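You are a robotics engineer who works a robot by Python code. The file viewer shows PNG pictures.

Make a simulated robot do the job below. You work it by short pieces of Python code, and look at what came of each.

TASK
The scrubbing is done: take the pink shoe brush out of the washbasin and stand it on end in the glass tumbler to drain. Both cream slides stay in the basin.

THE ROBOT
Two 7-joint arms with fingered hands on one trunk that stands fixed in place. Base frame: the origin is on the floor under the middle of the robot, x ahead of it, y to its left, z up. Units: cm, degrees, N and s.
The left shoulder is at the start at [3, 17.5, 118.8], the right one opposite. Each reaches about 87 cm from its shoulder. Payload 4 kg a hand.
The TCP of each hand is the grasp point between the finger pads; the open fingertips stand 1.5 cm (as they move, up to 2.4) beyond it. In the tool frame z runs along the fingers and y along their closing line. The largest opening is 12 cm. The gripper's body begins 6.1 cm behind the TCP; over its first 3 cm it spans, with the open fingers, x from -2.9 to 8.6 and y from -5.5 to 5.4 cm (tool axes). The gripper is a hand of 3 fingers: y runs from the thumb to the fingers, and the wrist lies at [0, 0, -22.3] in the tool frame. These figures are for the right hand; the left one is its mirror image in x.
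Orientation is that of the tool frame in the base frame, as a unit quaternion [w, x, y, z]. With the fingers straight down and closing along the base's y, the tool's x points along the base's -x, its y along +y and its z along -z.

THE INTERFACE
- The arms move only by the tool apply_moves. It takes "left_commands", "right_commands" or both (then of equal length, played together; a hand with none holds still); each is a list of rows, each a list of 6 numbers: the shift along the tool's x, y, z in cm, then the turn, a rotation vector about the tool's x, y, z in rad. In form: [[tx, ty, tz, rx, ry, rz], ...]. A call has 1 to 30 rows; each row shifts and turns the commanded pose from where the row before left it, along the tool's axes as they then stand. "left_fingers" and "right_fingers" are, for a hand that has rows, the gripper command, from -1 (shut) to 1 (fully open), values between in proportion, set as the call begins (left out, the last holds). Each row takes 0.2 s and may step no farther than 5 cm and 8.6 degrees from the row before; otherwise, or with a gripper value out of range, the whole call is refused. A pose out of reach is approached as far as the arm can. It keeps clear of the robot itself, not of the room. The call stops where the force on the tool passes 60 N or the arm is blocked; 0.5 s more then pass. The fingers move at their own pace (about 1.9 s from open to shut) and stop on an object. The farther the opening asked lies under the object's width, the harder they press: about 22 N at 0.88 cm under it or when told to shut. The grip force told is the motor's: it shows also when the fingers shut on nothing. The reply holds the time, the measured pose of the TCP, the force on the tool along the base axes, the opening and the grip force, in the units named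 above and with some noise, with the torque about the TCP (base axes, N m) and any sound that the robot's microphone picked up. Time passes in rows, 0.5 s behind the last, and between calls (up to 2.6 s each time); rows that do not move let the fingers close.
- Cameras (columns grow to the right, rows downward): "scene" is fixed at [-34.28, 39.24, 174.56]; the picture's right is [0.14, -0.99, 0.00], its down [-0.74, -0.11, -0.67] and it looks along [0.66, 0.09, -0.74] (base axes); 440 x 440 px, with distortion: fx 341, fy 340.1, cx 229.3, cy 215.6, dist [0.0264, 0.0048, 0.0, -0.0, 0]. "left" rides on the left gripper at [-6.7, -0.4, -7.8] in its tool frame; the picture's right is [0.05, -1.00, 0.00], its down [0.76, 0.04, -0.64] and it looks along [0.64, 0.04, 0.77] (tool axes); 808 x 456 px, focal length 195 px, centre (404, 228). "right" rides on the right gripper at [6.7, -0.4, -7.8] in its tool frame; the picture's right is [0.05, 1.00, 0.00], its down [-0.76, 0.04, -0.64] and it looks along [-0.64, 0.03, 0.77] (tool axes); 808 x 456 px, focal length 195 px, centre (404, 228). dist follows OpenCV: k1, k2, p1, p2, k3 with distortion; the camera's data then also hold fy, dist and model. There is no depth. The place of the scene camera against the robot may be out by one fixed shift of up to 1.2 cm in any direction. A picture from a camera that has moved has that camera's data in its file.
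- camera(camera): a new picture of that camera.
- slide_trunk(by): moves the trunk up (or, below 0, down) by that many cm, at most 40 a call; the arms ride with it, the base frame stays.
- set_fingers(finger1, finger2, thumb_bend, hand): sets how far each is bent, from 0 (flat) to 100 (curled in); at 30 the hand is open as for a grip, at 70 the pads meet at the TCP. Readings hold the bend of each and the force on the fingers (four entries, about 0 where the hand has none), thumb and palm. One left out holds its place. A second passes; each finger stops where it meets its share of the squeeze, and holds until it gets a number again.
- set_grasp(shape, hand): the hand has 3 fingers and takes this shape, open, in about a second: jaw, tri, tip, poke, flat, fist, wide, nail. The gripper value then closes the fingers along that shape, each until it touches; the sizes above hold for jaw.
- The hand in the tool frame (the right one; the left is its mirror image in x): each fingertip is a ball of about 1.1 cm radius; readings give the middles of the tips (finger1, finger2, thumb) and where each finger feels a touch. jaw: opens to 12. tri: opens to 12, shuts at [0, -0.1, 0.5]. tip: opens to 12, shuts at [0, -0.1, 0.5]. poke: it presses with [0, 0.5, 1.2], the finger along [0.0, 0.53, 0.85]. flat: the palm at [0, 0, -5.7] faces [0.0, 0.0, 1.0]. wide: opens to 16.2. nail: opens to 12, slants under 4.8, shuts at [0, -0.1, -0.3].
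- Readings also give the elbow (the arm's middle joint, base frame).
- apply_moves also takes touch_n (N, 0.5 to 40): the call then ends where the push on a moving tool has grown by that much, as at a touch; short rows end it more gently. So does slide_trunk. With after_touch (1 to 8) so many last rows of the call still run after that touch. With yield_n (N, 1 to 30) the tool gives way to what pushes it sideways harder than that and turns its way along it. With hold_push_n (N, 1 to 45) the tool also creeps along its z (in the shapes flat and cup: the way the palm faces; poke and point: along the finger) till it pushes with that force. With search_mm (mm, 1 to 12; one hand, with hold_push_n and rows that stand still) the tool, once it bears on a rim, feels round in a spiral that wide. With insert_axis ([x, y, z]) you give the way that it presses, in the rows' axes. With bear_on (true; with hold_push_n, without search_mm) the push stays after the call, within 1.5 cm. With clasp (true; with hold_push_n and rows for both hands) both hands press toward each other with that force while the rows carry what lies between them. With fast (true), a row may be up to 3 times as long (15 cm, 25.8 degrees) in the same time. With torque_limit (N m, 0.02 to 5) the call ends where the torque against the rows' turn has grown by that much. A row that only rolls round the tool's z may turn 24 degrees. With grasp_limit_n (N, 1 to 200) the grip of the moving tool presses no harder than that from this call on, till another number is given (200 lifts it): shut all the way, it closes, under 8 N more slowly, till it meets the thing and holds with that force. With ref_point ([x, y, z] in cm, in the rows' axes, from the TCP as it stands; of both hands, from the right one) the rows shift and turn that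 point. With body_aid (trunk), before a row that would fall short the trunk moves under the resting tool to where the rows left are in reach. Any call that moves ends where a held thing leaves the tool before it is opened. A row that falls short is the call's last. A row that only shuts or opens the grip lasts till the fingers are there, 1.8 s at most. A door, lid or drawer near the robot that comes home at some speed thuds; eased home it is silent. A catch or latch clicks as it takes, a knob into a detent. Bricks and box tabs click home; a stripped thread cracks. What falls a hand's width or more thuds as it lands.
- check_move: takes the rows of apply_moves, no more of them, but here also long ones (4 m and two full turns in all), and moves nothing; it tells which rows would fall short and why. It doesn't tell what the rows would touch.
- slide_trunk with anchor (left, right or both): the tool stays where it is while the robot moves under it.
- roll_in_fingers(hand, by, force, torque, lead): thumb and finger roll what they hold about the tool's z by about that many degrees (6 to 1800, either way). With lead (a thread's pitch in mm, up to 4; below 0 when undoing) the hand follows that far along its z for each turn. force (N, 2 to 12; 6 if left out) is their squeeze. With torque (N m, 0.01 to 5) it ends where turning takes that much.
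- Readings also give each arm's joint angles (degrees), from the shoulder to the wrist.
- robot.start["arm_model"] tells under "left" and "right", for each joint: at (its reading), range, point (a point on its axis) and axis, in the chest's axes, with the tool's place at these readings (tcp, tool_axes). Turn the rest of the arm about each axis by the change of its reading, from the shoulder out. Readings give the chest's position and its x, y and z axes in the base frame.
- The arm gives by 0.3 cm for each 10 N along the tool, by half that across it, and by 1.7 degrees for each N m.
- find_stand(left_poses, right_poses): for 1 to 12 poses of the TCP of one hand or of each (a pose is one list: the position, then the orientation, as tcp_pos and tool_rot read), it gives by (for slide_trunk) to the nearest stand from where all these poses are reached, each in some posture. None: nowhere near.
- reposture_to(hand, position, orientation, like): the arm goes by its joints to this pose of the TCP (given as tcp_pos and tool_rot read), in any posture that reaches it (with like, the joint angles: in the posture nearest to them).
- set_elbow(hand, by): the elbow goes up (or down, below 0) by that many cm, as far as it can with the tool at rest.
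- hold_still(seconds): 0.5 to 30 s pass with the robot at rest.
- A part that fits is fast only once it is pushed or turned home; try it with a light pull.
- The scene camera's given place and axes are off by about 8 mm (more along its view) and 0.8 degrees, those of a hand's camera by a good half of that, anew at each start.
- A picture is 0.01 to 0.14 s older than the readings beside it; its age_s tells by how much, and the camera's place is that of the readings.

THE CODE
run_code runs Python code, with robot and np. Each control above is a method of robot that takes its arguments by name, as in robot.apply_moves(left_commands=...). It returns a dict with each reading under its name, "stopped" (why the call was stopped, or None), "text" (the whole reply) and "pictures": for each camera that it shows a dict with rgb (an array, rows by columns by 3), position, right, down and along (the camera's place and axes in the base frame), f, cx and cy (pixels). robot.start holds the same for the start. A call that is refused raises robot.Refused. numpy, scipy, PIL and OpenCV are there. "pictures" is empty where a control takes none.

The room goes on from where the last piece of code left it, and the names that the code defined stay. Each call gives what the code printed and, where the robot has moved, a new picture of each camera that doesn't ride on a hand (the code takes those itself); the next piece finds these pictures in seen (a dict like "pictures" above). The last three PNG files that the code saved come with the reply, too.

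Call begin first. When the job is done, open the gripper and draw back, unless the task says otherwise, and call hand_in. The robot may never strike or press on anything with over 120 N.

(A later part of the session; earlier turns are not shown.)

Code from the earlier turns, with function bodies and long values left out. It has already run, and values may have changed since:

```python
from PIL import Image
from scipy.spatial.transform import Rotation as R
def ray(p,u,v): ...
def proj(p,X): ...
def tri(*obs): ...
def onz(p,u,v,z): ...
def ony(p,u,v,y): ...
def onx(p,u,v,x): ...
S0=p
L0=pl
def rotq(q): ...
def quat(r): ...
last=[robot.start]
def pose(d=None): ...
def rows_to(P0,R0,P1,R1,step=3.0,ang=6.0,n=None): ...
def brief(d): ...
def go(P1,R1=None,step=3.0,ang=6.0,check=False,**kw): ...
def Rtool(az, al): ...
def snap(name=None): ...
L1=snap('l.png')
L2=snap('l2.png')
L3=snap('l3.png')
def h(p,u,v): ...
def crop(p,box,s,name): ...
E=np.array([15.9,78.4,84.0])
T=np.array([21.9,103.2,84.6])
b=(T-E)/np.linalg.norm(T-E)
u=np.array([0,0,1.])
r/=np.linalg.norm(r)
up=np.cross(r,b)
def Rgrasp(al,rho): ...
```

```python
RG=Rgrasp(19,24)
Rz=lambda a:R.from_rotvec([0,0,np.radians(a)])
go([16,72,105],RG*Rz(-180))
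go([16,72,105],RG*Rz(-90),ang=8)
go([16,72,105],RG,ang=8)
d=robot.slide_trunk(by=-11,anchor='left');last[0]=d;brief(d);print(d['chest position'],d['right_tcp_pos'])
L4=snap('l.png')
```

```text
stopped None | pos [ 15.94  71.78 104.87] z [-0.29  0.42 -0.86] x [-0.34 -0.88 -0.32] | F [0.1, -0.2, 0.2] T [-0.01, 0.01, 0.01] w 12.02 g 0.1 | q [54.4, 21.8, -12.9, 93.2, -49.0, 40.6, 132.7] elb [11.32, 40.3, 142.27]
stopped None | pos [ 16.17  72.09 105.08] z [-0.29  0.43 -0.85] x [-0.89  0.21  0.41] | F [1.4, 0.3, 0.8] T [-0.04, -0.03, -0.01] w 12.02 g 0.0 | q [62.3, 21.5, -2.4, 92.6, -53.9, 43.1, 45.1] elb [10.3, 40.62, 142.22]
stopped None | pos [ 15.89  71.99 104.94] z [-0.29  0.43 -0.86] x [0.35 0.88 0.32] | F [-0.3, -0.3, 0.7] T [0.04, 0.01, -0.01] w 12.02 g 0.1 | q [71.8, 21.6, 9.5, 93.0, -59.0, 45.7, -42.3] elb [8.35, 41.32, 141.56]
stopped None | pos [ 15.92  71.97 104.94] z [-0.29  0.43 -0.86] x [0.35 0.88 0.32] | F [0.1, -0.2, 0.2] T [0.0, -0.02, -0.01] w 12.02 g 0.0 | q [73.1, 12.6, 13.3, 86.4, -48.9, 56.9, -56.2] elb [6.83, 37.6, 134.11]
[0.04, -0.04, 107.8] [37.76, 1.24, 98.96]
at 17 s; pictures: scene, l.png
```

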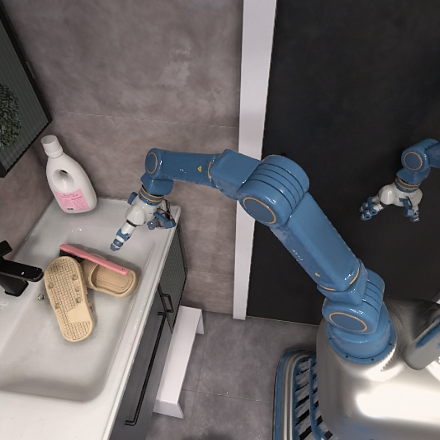

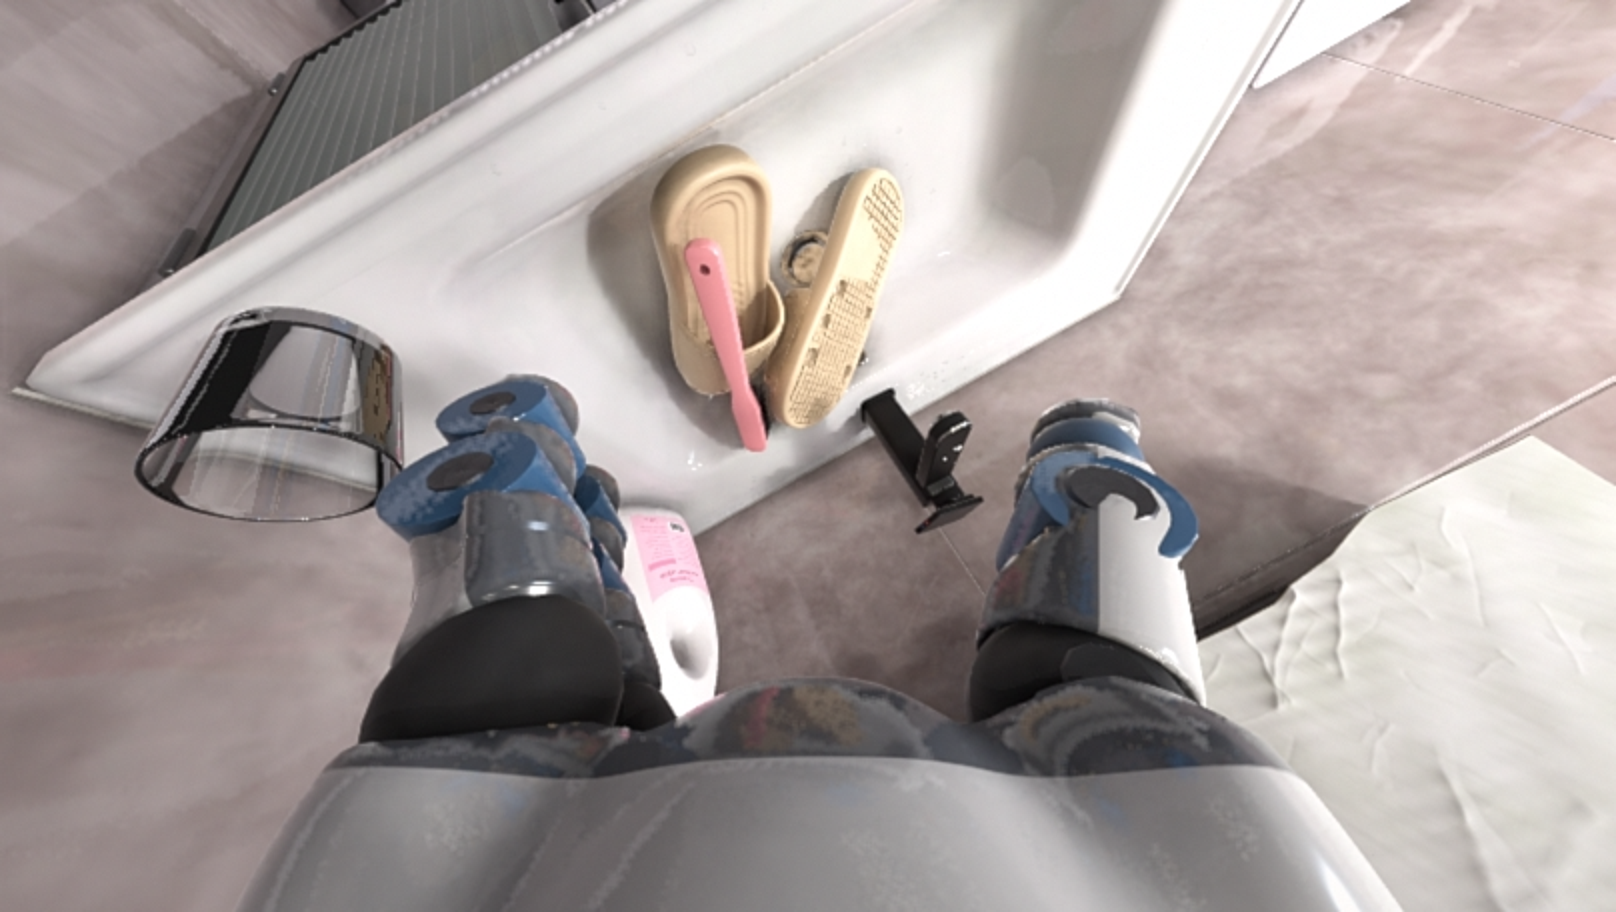

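```python
print('hole',tri(h(L1,702,373),h(L2,615,372),h(L3,790,404),h(L4,706,269)))
print('tip',tri(h(L1,690,95),h(L2,599,60),h(L3,776,17),h(L4,757,450)))
Z=[0.]*6
d=robot.apply_moves(left_commands=[Z]*8,left_fingers=-0.63);last[0]=d;print(d['left_gripper_width'],d['left_fingertips'],d['left_bend'])
snap('a.png')
d=robot.apply_moves(left_commands=[Z]*5,left_fingers=-0.1);last[0]=d;print(d['left_gripper_width'],d['left_fingertips'],d['left_bend'])
G=E+5*b-0.45*u
zt=RG.apply([0,0,1])
go(G-8*zt,RG,check=True)
go(G-8*zt,RG,step=2)
robot.hold_still(seconds=0.5)
L5=snap('l.png')
```

```text
hole (array([16.24, 79.81, 83.98]), array([0.18, 0.13, 0.04, 0.11]))
tip (array([ 21.94, 103.08,  84.55]), array([0.18, 0.35, 0.16, 0.6 ]))
2.16 [[-1.48, 2.12, 0.5], [1.5, 2.15, 0.45], [-0.03, -2.27, 0.32]] [63.0, 62.0, 62.0]
5.3 [[-1.5, 3.67, 0.56], [1.46, 3.69, 0.49], [-0.04, -3.92, 0.31]] [52.0, 52.0, 52.0]
every row is in reach
left fingertips at the last pose, as now bent (base frame): [[22.0, 78.0, 88.1], [23.1, 80.7, 89.1], [15.8, 80.8, 91.9]]
stopped None | pos [19.43 80.05 90.51] z [-0.29  0.43 -0.86] x [0.35 0.88 0.32] | F [0.6, 0.8, 0.5] T [0.01, -0.01, -0.03] w 5.31 g 0.0 | q [70.1, 38.8, 9.1, 65.6, -53.9, 51.9, -53.1] elb [11.61, 46.1, 122.76]
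at 26 s; pictures: scene, a.png, l.png
```

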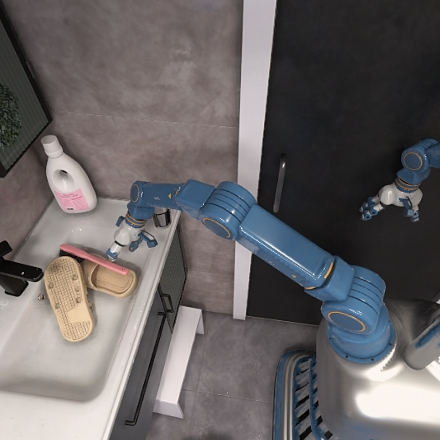

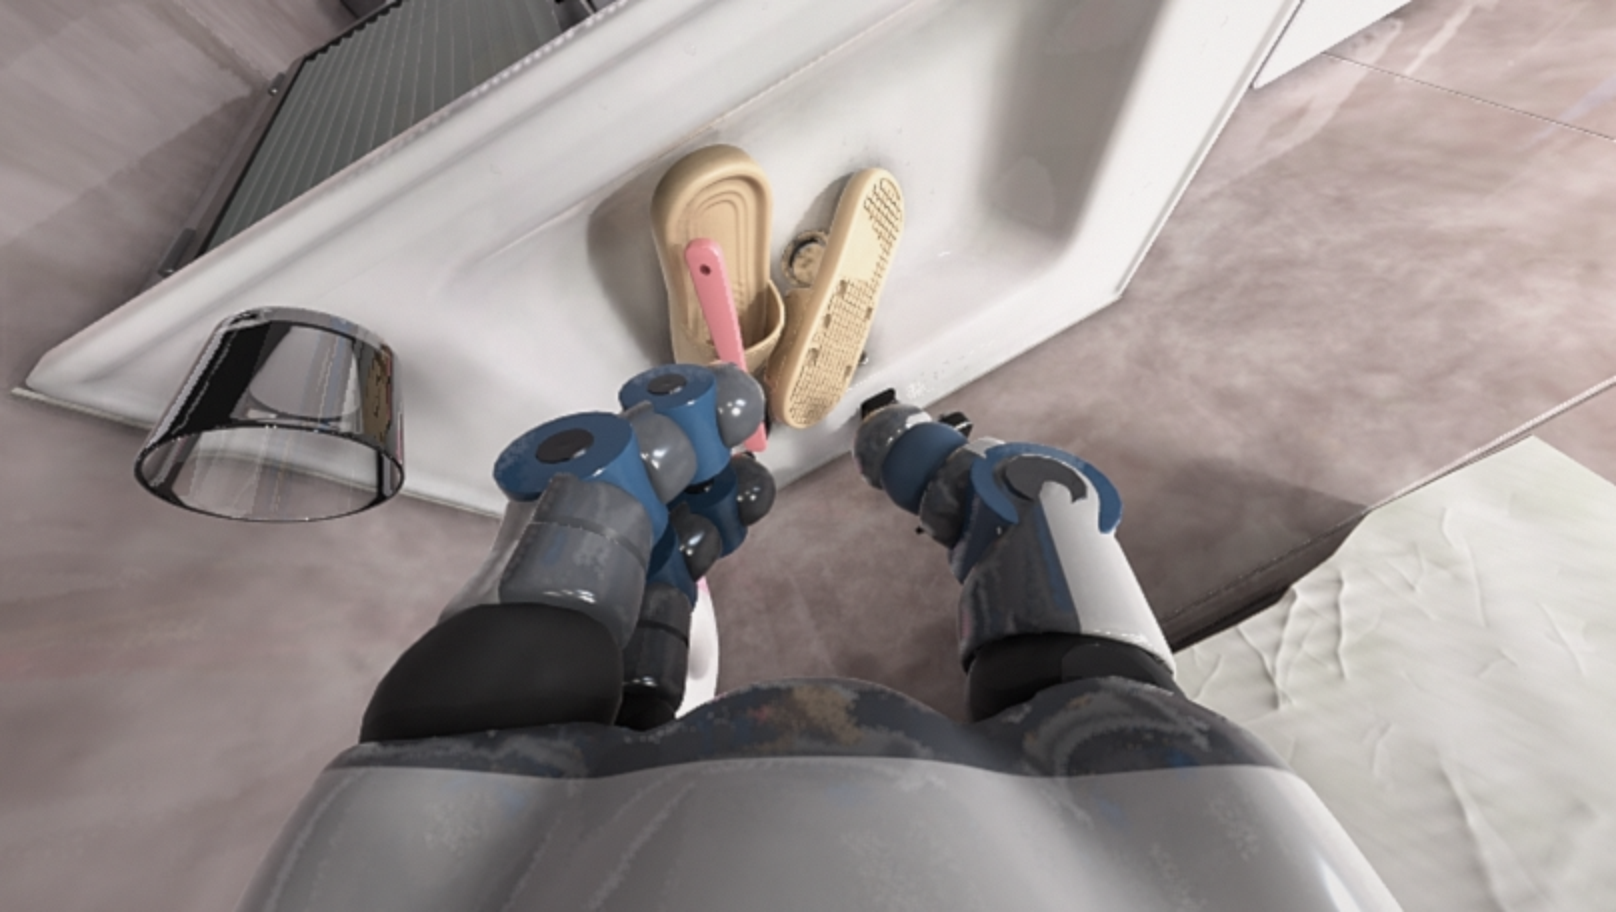

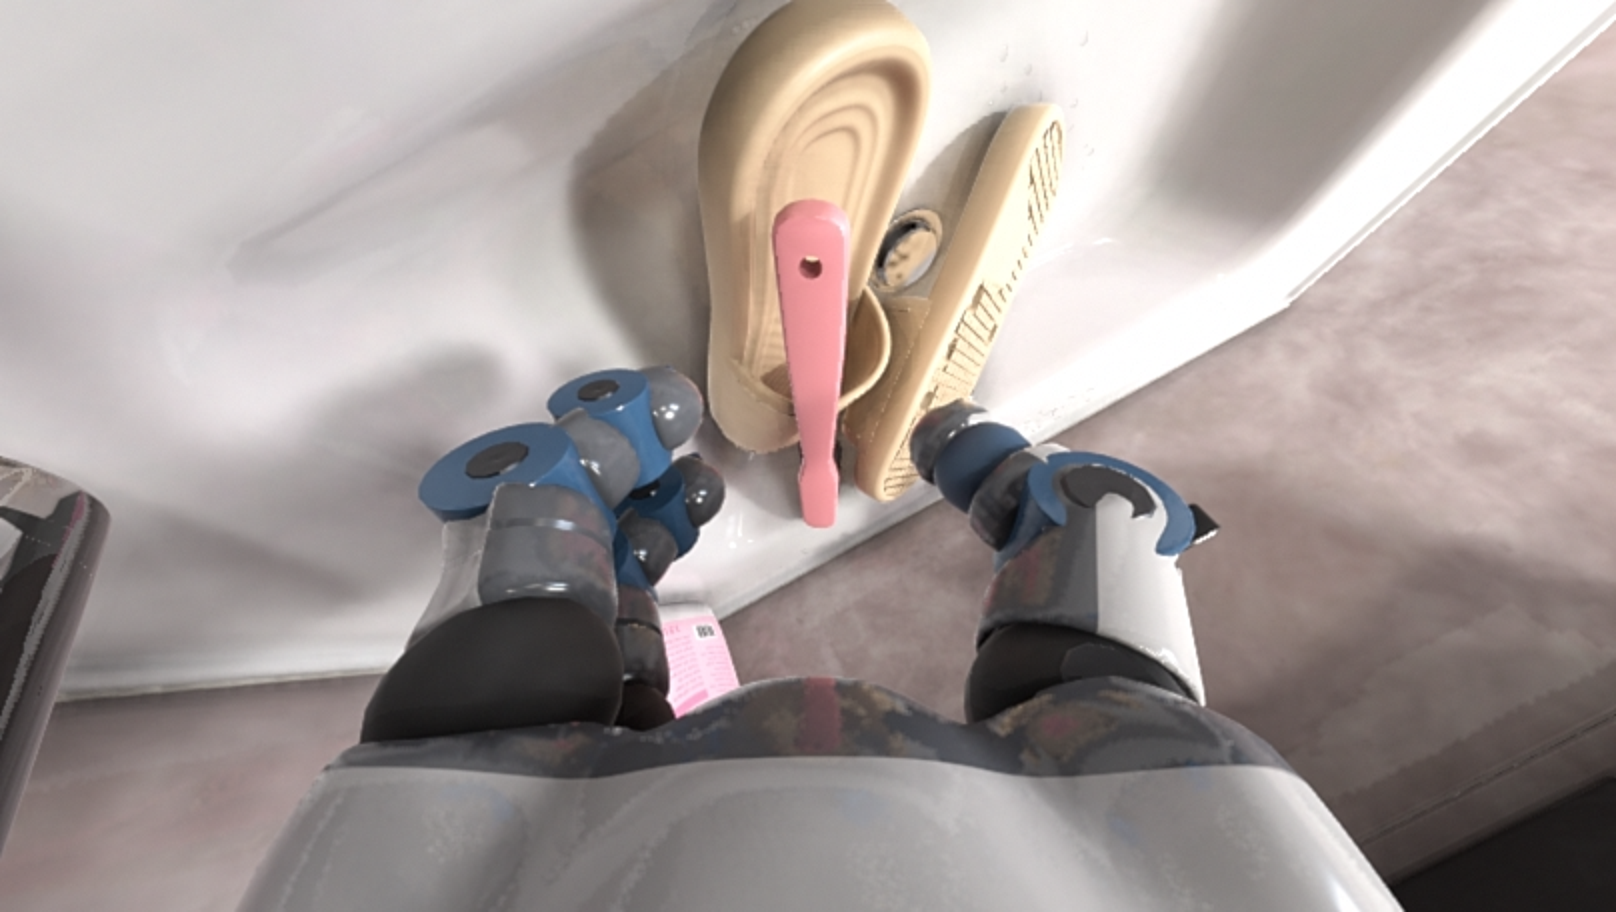

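```python
from PIL import ImageDraw
P,Rr=pose()
def overlay(p,pts,name,s=2,box=None,circles=()):
    im=Image.fromarray(p['rgb']).resize((p['rgb'].shape[1]*s,p['rgb'].shape[0]*s),Image.BICUBIC);dr=ImageDraw.Draw(im)
    for X in pts:
        x,y=(proj(p,X)+0.5)*s; dr.ellipse([x-2,y-2,x+2,y+2],fill=(0,255,0))
    for X,rad in circles:
        x,y=(proj(p,X)+0.5)*s; q=rad*p['f']*s/((X-p['position'])@p['along']); dr.ellipse([x-q,y-q,x+q,y+q],outline=(255,255,0))
    if box: im=im.crop([a*s for a in box])
    im.save(name)
tips=[P+Rr.apply(t) for t in last[0]['left_fingertips']]
overlay(L5,tips+[E+s*b for s in (0,1.5,5,10,15,25.5)],'a.png',4,(270,60,540,300),[(t,1.1) for t in tips])
print('hole',tri(h(L1,702,373),h(L2,615,372),h(L3,790,404),h(L4,706,269),h(L5,811,267)))
print('hole45',tri(h(L4,706,269),h(L5,811,267)))
print('hole35',tri(h(L3,790,404),h(L5,811,267)))
for al in (8,10,12,14):
    G=E+4.5*b-0.1*u
    rows=rows_to(P,Rr,G,Rgrasp(al,24),2)
    print(al,robot.check_move(left_commands=rows)['text'])
```

```text
hole (array([16.28, 79.77, 84.18]), array([0.17, 0.09, 0.06, 0.19, 0.13]))
hole45 (array([16.32, 79.48, 84.52]), array([0.15, 0.15]))
hole35 (array([16.29, 79.73, 84.41]), array([0.05, 0.05]))
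8 every row is in reach
left fingertips at the last pose, as now bent (base frame): [[19.6, 80.6, 81.9], [20.4, 83.5, 82.3], [13.3, 83.5, 85.4]]
10 every row is in reach
left fingertips at the last pose, as now bent (base frame): [[19.5, 80.7, 81.8], [20.4, 83.5, 82.4], [13.3, 83.6, 85.4]]
12 every row is in reach
left fingertips at the last pose, as now bent (base frame): [[19.5, 80.7, 81.8], [20.5, 83.5, 82.4], [13.3, 83.6, 85.4]]
14 every row is in reach
left fingertips at the last pose, as now bent (base frame): [[19.5, 80.8, 81.7], [20.5, 83.5, 82.5], [13.3, 83.6, 85.4]]
at 26 s; pictures: scene, a.png
```

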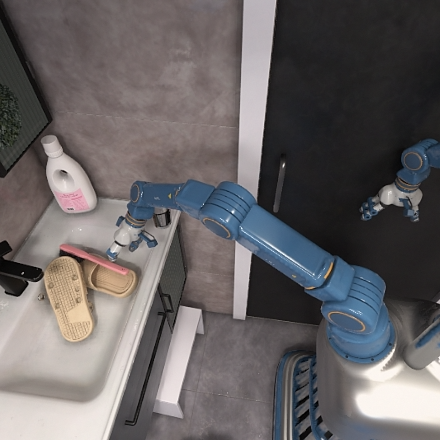

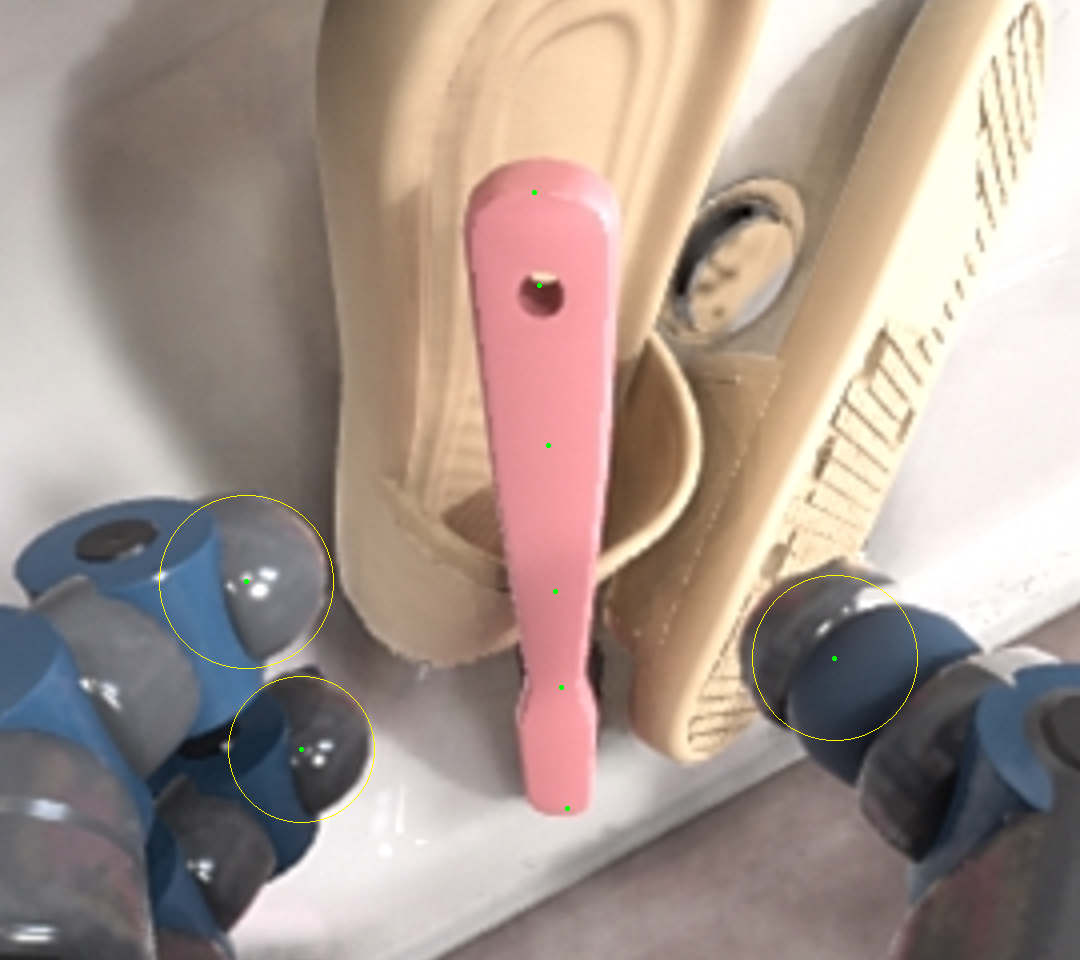

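```python
RG=Rgrasp(8,24);zt=RG.apply([0,0,1])
nn=np.cos(np.radians(24))*up+np.sin(np.radians(24))*r
Hh=np.array([16.29,79.75,84.3])
M=Hh-0.58*nn+3.3*b
G=M-0.25*zt;print(G)
P,Rr=pose();print(robot.check_move(left_commands=rows_to(P,Rr,G,RG,2))['text'])
d=go(G-3*zt,RG,step=1.0,ang=2.5,touch_n=5)
d=robot.hold_still(seconds=0.5);last[0]=d;brief(d);print(d['chest position'])
L6=snap()
P,Rr=pose();tips=[P+Rr.apply(t) for t in last[0]['left_fingertips']]
overlay(L6,tips+[Hh+s*b for s in (-1.5,0,3.3,8.5,13.5,24)],'a.png',3,(200,30,600,330),[(t,1.1) for t in tips])
crop(robot.camera(camera='scene')['pictures']['scene'],(50,170,200,320),7,'b.png')
```

```text
[16.93 82.96 84.07]
every row is in reach
left fingertips at the last pose, as now bent (base frame): [[19.5, 80.8, 82.0], [20.4, 83.7, 82.4], [13.3, 83.7, 85.5]]
stopped None | pos [17.89 82.2  86.6 ] z [-0.36  0.26 -0.9 ] x [0.29 0.95 0.15] | F [0.2, 0.4, -0.2] T [0.0, -0.03, -0.01] w 5.31 g 0.2 | q [71.4, 56.3, 12.1, 34.2, -46.2, 70.1, -69.2] elb [13.28, 48.81, 112.73]
stopped None | pos [17.87 82.22 86.61] z [-0.36  0.26 -0.9 ] x [0.29 0.95 0.15] | F [0.2, 0.8, -0.2] T [0.0, 0.01, -0.01] w 5.31 g 0.0 | q [71.4, 56.2, 12.0, 34.3, -46.2, 70.0, -69.2] elb [13.28, 48.81, 112.73]
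[0.05, -0.03, 107.8]
at 29 s; pictures: scene, a.png, b.png
```

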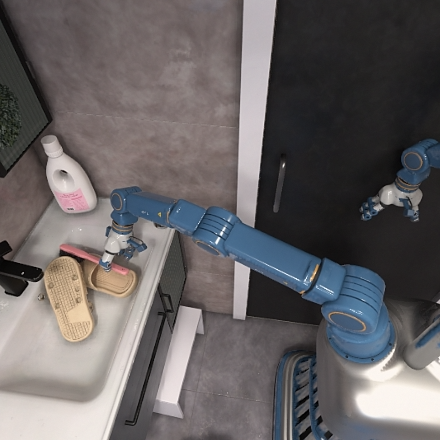

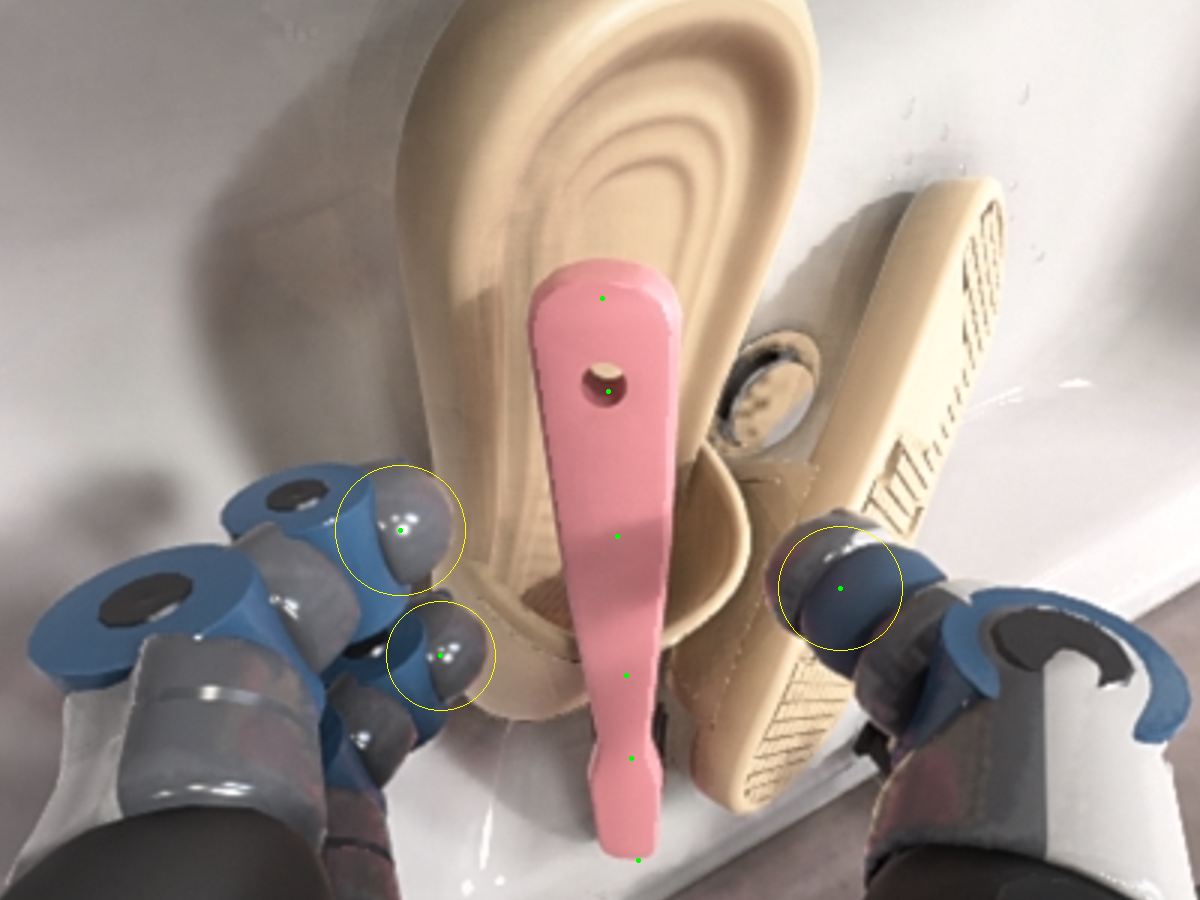

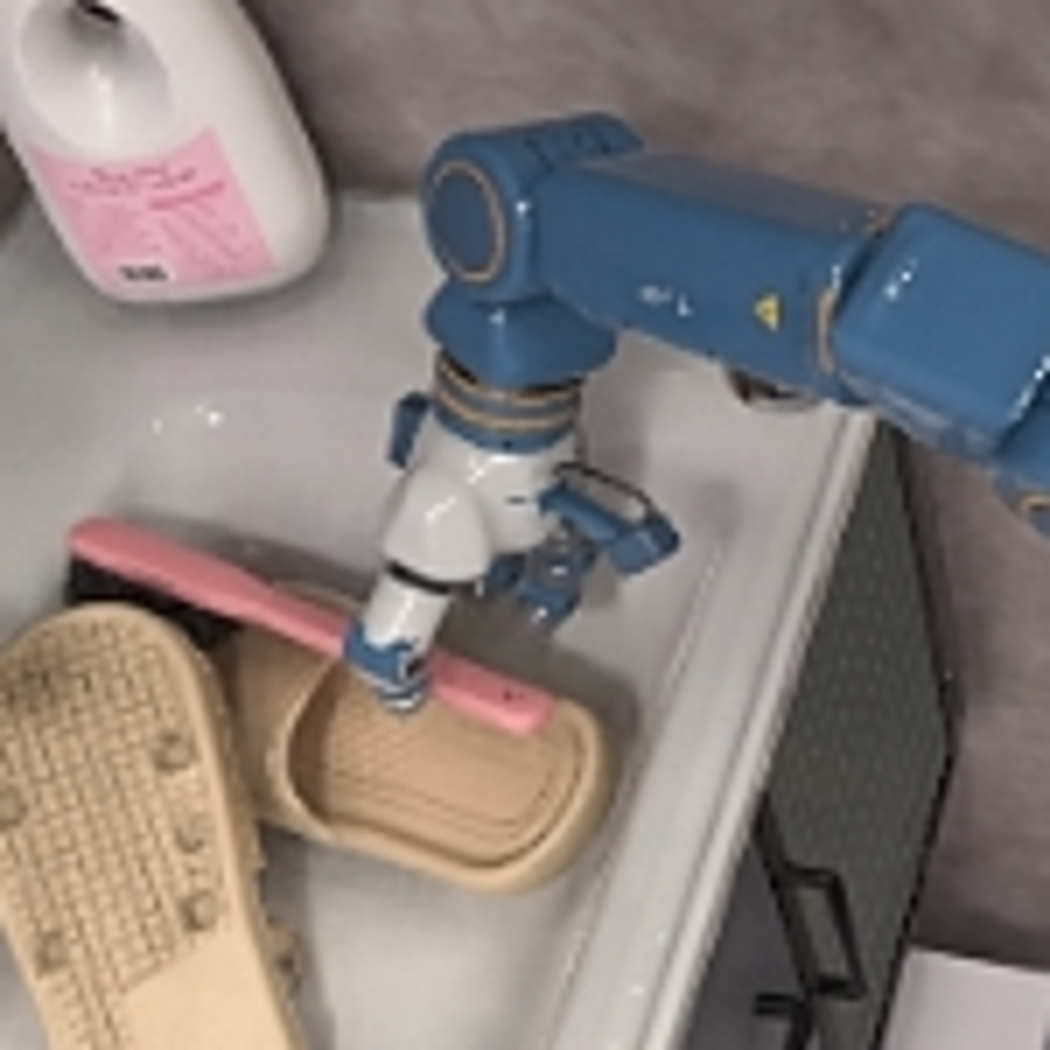

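```python
for p_,w in ((L5,36.3),(L6,48.3)):
    dep=(Hh-0.4*nn-p_['position'])@p_['along'];print(dep,w*dep/p_['f'])
print(tri(h(L4,706,269),h(L5,811,267),(L6,200+604/3-.5,30+384/3-.5)))
G2=G+np.array([0,0,0.05])
d=go(G2,RG,step=0.6,touch_n=3)
d=robot.hold_still(seconds=0.5);last[0]=d;brief(d);print(d['left_finger forces'])
L7=snap()
P,Rr=pose();tips=[P+Rr.apply(t) for t in last[0]['left_fingertips']]
overlay(L7,tips+[Hh+s*b for s in (-1.5,0,3.3,8.5,13.5,24)],'a.png',3,(200,30,600,330),[(t,1.1) for t in tips])
print('hole in tool',Rr.inv().apply(Hh-P),'mid',Rr.inv().apply(M-P))
```

```text
13.040382517562803 2.4262731183369026
10.127911492970881 2.507319964687307
(array([16.33, 79.52, 84.45]), array([0.14, 0.16, 0.04]))
stopped None | pos [16.93 82.91 84.32] z [-0.36  0.26 -0.9 ] x [0.29 0.95 0.15] | F [0.9, -0.1, 0.5] T [-0.02, -0.03, -0.01] w 5.31 g 0.0 | q [72.2, 60.3, 11.8, 29.8, -45.9, 69.4, -70.8] elb [13.5, 49.57, 110.38]
stopped None | pos [16.94 82.93 84.29] z [-0.36  0.26 -0.9 ] x [0.29 0.95 0.15] | F [-0.1, 0.0, 0.9] T [0.07, -0.02, 0.01] w 5.31 g 0.1 | q [72.1, 60.4, 11.8, 29.8, -46.0, 69.3, -70.8] elb [13.5, 49.57, 110.38]
[0.0, 0.0, 0.1, 0.1, 0.0, 0.1]
hole in tool [-3.19  0.07 -0.59] mid [-0.01  0.07  0.46]
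at 31 s; pictures: scene, a.png
```

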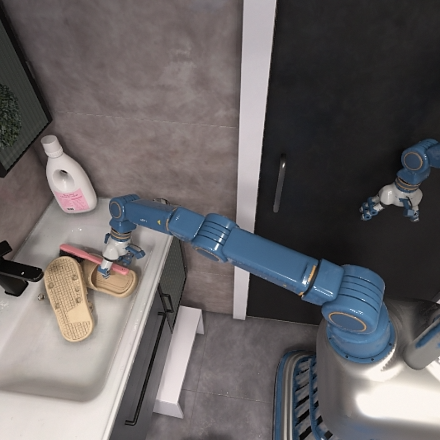

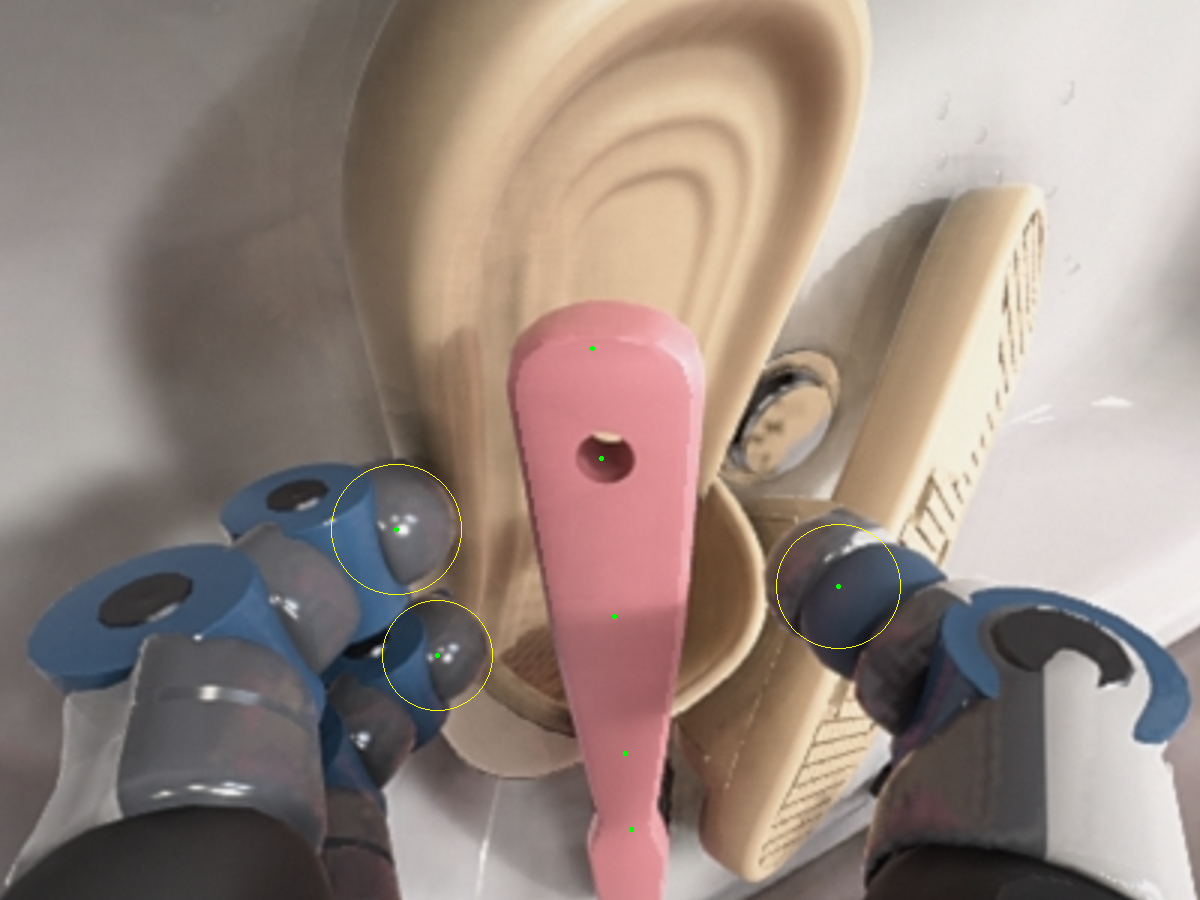

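```python
d=robot.apply_moves(left_commands=[[0,0,0.12,0,0,0]]+[Z]*2);last[0]=d
d=robot.apply_moves(left_commands=[Z]*10,left_fingers=-1,grasp_limit_n=18);last[0]=d;brief(d);print(d['text'])
L8=snap('l.png')
```

```text
stopped None | pos [17.02 82.85 84.1 ] z [-0.36  0.26 -0.9 ] x [0.29 0.94 0.15] | F [0.1, -3.4, 0.3] T [-0.04, -0.01, -0.05] w 2.41 g 18.6 | q [72.2, 60.3, 11.8, 30.1, -46.0, 69.1, -70.7] elb [13.04, 49.5, 110.69]
clock: 35.1
left_tcp_pos: [17.02, 82.85, 84.1]
left_tool_rot: [-0.215, 0.774, 0.593, -0.065]
left_force: [0.1, -3.4, 0.3]
left_mean force: [0.34, -1.38, -0.02]
left_torque: [-0.04, -0.01, -0.05]
left_gripper_width: 2.41
left_grasp_force: 18.6
left_shape: jaw
left_bend: [62.0, 63.0, 64.0]
left_finger forces: [1.4, 11.9, 0.0, 0.0, 13.1, 0.0]
left_fingertips: [[-1.55, 2.44, 0.21], [1.61, 2.14, 0.45], [0.03, -1.93, 0.22]]
left_touch: [[-1.57, 1.52, 0.07], [1.54, 1.27, 0.45], [0.17, -0.97, 0.29]]
left_joint angles: [72.2, 60.3, 11.8, 30.1, -46.0, 69.1, -70.7]
left_elbow: [13.04, 49.5, 110.69]
right_tcp_pos: [37.76, 1.34, 98.96]
right_tool_rot: [0.0, 0.0, 1.0, 0.0]
right_force: [1.8, -0.4, 0.1]
right_mean force: [-0.09, -0.14, 0.01]
right_torque: [0.0, -0.02, 0.0]
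right_gripper_width: 12.0
right_grasp_force: 0.0
right_shape: jaw
right_bend: [30.0, 30.0, 30.0]
right_finger forces: [0.0, 0.1, 0.1, 0.0, 0.0, 0.0]
right_fingertips: [[1.5, 7.01, 0.47], [-1.54, 6.97, 0.53], [0.01, -7.24, 0.31]]
right_joint angles: [-41.5, 28.8, -11.1, 112.2, -15.1, 51.1, -48.0]
right_elbow: [17.68, -15.48, 138.01]
left joints allow a turn about the tool's z of: [100.0, -250.0]
trunk travel left (down, up): [-14.0, 40.0]
chest position: [0.05, -0.05, 107.8]
chest axes: [[1.0, 0.0, -0.0003], [0.0, 1.0, 0.0001], [0.0003, -0.0001, 1.0]]
at 35 s; pictures: scene, l.png
```

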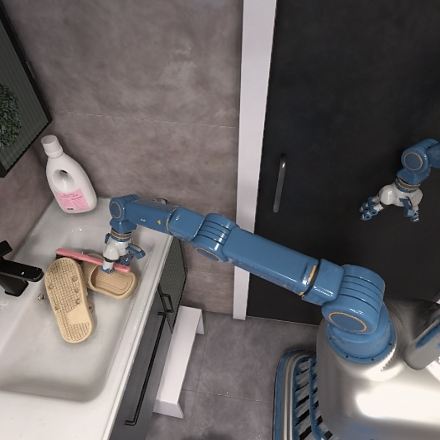

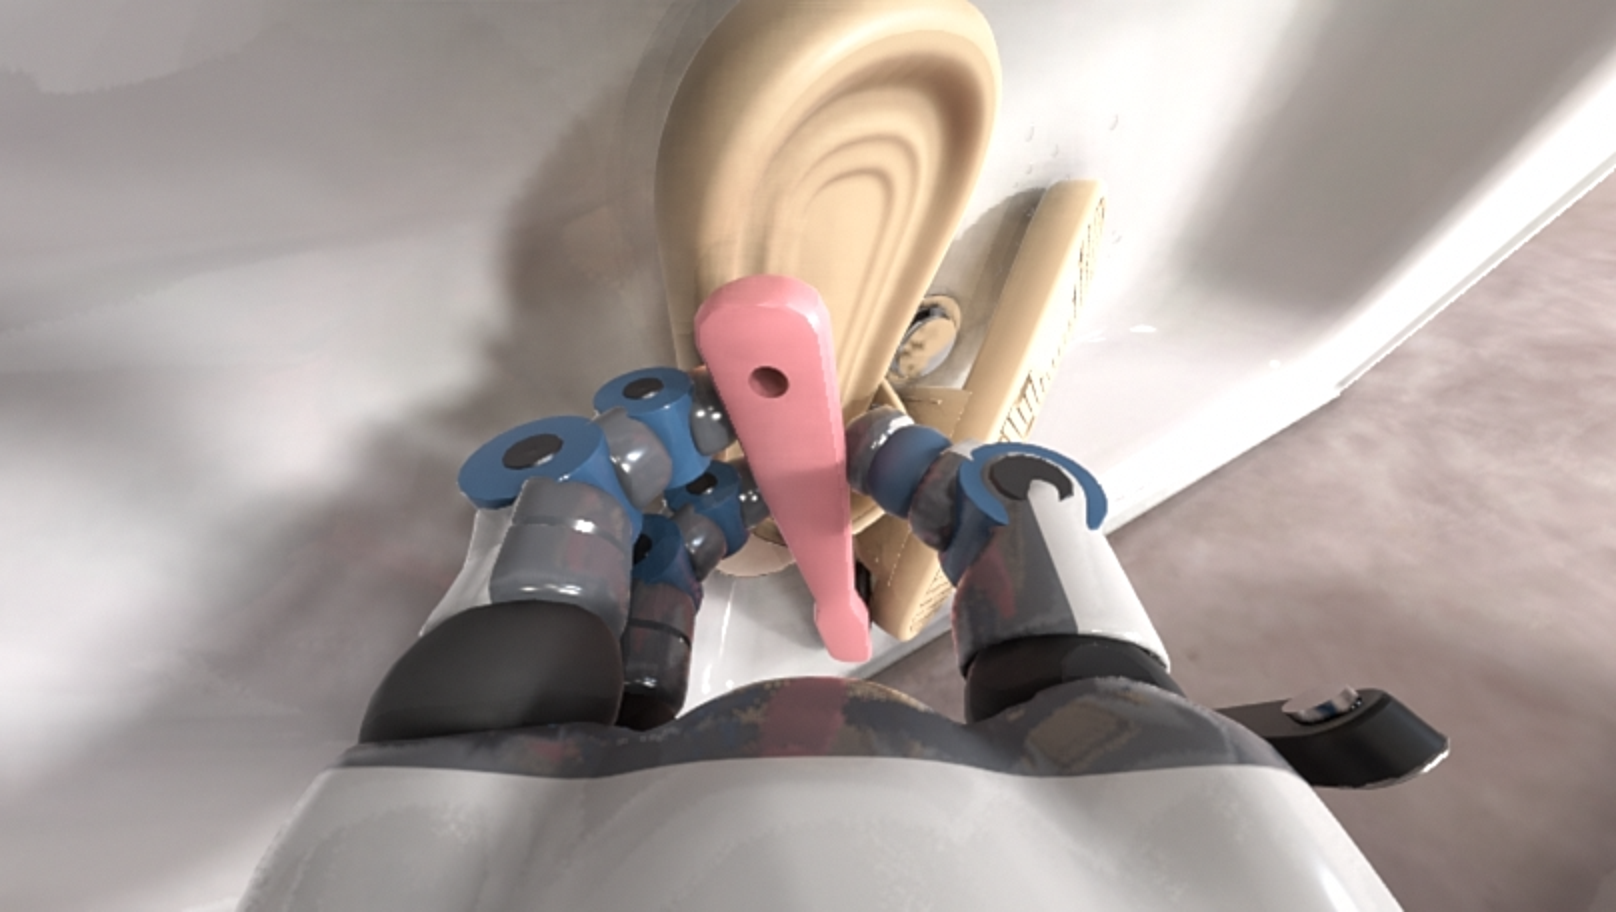

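```python
d=robot.apply_moves(left_commands=[[0,0,-0.1,0,0,np.radians(1.0)]]*4+[Z]*3);last[0]=d;brief(d);print(d['left_finger forces'],d['left_fingertips'],d.get('left_touch'))
snap('a.png')
```

```text
stopped None | pos [17.1  82.74 84.42] z [-0.35  0.25 -0.9 ] x [0.34 0.93 0.13] | F [-0.4, -1.1, -0.1] T [-0.03, 0.02, 0.0] w 2.28 g 17.8 | q [72.2, 59.9, 12.2, 30.3, -46.0, 69.5, -74.5] elb [13.02, 49.5, 110.77]
[2.3, 11.4, 0.0, 0.0, 13.4, 0.0] [[-1.4, 2.49, 0.19], [1.73, 2.08, 0.49], [0.03, -1.93, 0.22]] [[-1.53, 1.67, 0.28], [1.62, 1.27, 0.5], [0.0, -1.07, 0.32]]
at 37 s; pictures: scene, a.png
```

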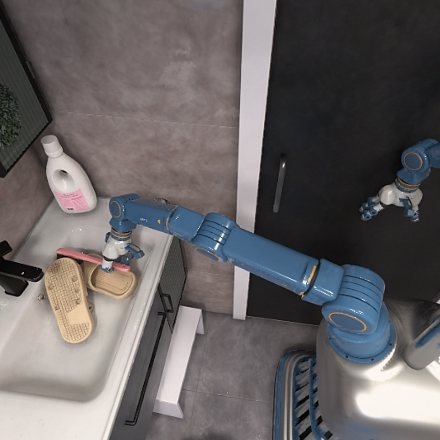

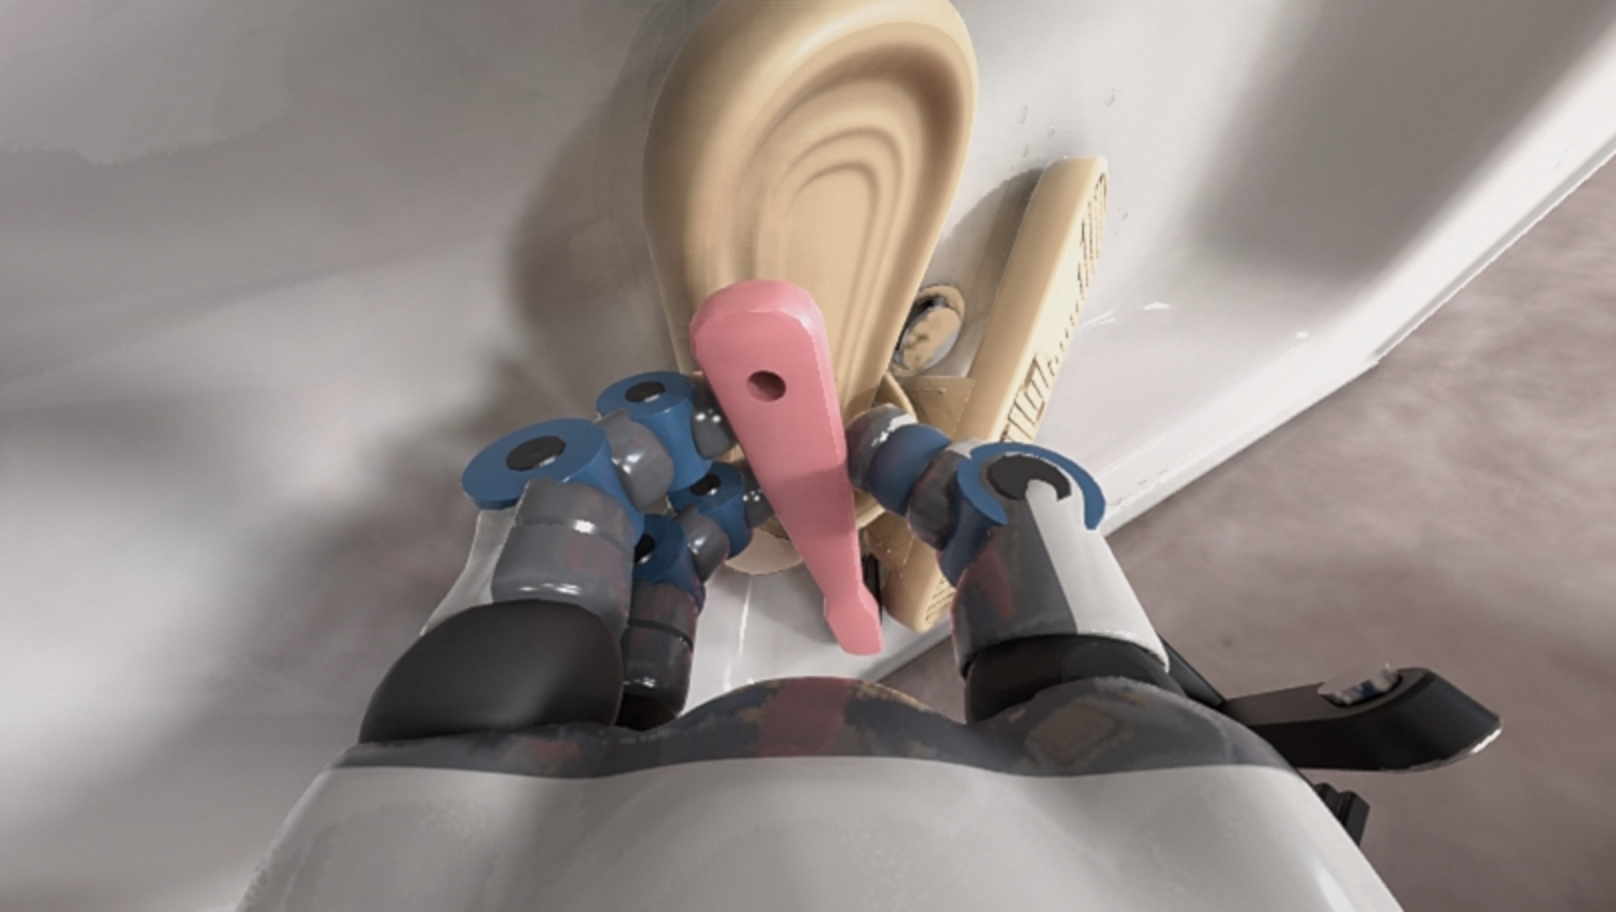

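```python
def fing(d): print(d['left_bend'],d['left_finger forces'],d['left_fingertips'],d.get('left_touch'))
d=robot.set_fingers(finger1=72,hand='left');last[0]=d;brief(d);fing(d)
d=robot.hold_still(seconds=1);last[0]=d;brief(d);fing(d)
snap('a.png')
```

```text
stopped None | pos [17.1  82.76 84.4 ] z [-0.35  0.25 -0.9 ] x [0.35 0.93 0.13] | F [-0.5, 0.4, -0.2] T [-0.06, 0.02, 0.03] w 3.06 g 13.0 | q [72.2, 60.0, 12.2, 30.1, -46.0, 69.5, -74.6] elb [13.26, 49.36, 110.83]
[62.0, 63.0, 64.0] [3.2, 9.7, 0.0, 0.0, 12.9, 0.1] [[-1.57, 2.44, 0.41], [1.53, 2.08, 0.57], [0.04, -1.81, 0.33]] [[-1.64, 1.48, 0.41], [1.52, 1.26, 0.46], [0.15, -0.98, 0.3]]
stopped None | pos [17.1  82.76 84.4 ] z [-0.35  0.25 -0.9 ] x [0.35 0.93 0.13] | F [-0.3, -0.2, -0.5] T [-0.03, 0.0, 0.0] w 3.06 g 12.9 | q [72.2, 60.0, 12.2, 30.1, -46.0, 69.5, -74.5] elb [13.26, 49.36, 110.83]
[62.0, 63.0, 64.0] [3.2, 9.8, 0.0, 0.1, 12.8, 0.0] [[-1.57, 2.44, 0.41], [1.53, 2.08, 0.57], [0.04, -1.81, 0.33]] [[-1.62, 1.48, 0.25], [1.49, 1.23, 0.47], [0.12, -0.92, 0.29]]
at 39 s; pictures: scene, a.png
```

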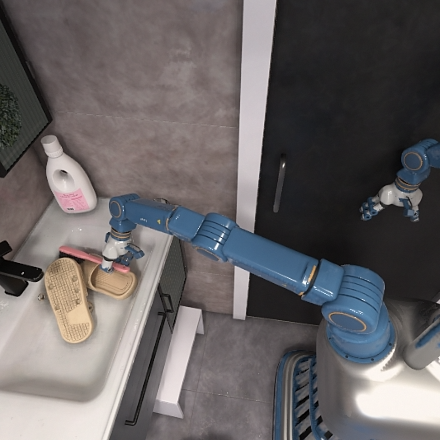

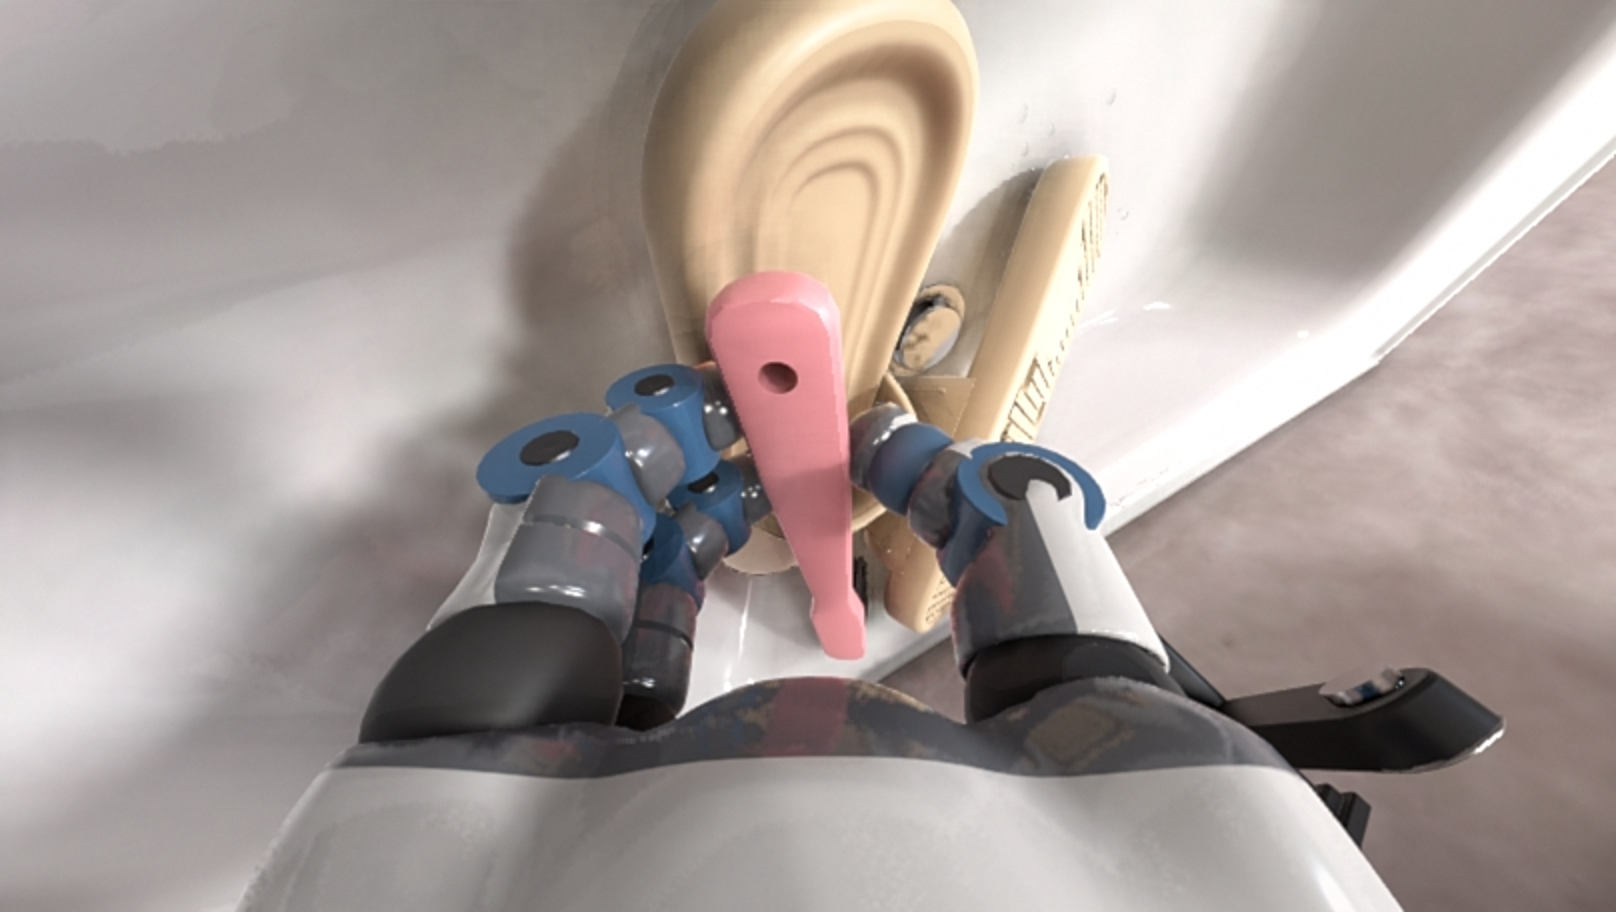

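```python
d=robot.apply_moves(left_commands=[Z]*2,grasp_limit_n=200);last[0]=d;fing(d)
d=robot.set_fingers(finger1=75,hand='left');last[0]=d;fing(d)
snap('a.png')
P,Rr=pose()
d=go(P+np.array([0.4,-0.5,2.5]),step=0.5)
d=robot.hold_still(seconds=1);last[0]=d;brief(d);fing(d)
L9=snap('b.png')
```

```text
[62.0, 63.0, 64.0] [3.1, 9.8, 0.1, 0.0, 12.9, 0.0] [[-1.57, 2.44, 0.41], [1.53, 2.08, 0.57], [0.04, -1.81, 0.33]] [[-1.59, 1.48, 0.3], [1.47, 1.34, 0.46], [0.15, -1.02, 0.33]]
[61.0, 63.0, 64.0] [4.0, 9.1, 0.0, 0.0, 12.8, 0.1] [[-1.6, 2.25, 0.63], [1.53, 2.08, 0.57], [0.02, -1.94, 0.32]] [[-1.65, 1.44, 0.44], [1.49, 1.26, 0.48], [-0.05, -1.09, 0.4]]
stopped None | pos [17.54 82.35 87.08] z [-0.35  0.25 -0.9 ] x [0.34 0.93 0.12] | F [-0.7, 0.3, 0.2] T [-0.09, 0.0, -0.01] w 3.02 g 12.8 | q [71.8, 55.7, 12.0, 34.4, -45.7, 70.1, -73.6] elb [13.01, 49.34, 113.08]
stopped None | pos [17.56 82.35 87.04] z [-0.35  0.25 -0.9 ] x [0.34 0.93 0.13] | F [0.6, -0.6, -0.1] T [-0.03, 0.04, 0.01] w 3.02 g 12.9 | q [71.8, 55.8, 12.0, 34.3, -45.7, 70.2, -73.7] elb [13.01, 49.34, 113.08]
[61.0, 63.0, 64.0] [4.0, 9.0, 0.0, 0.1, 12.9, 0.1] [[-1.6, 2.25, 0.63], [1.53, 2.08, 0.57], [0.02, -1.94, 0.32]] [[-1.7, 1.44, 0.42], [1.55, 1.36, 0.49], [0.04, -1.05, 0.38]]
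at 43 s; pictures: scene, a.png, b.png
```

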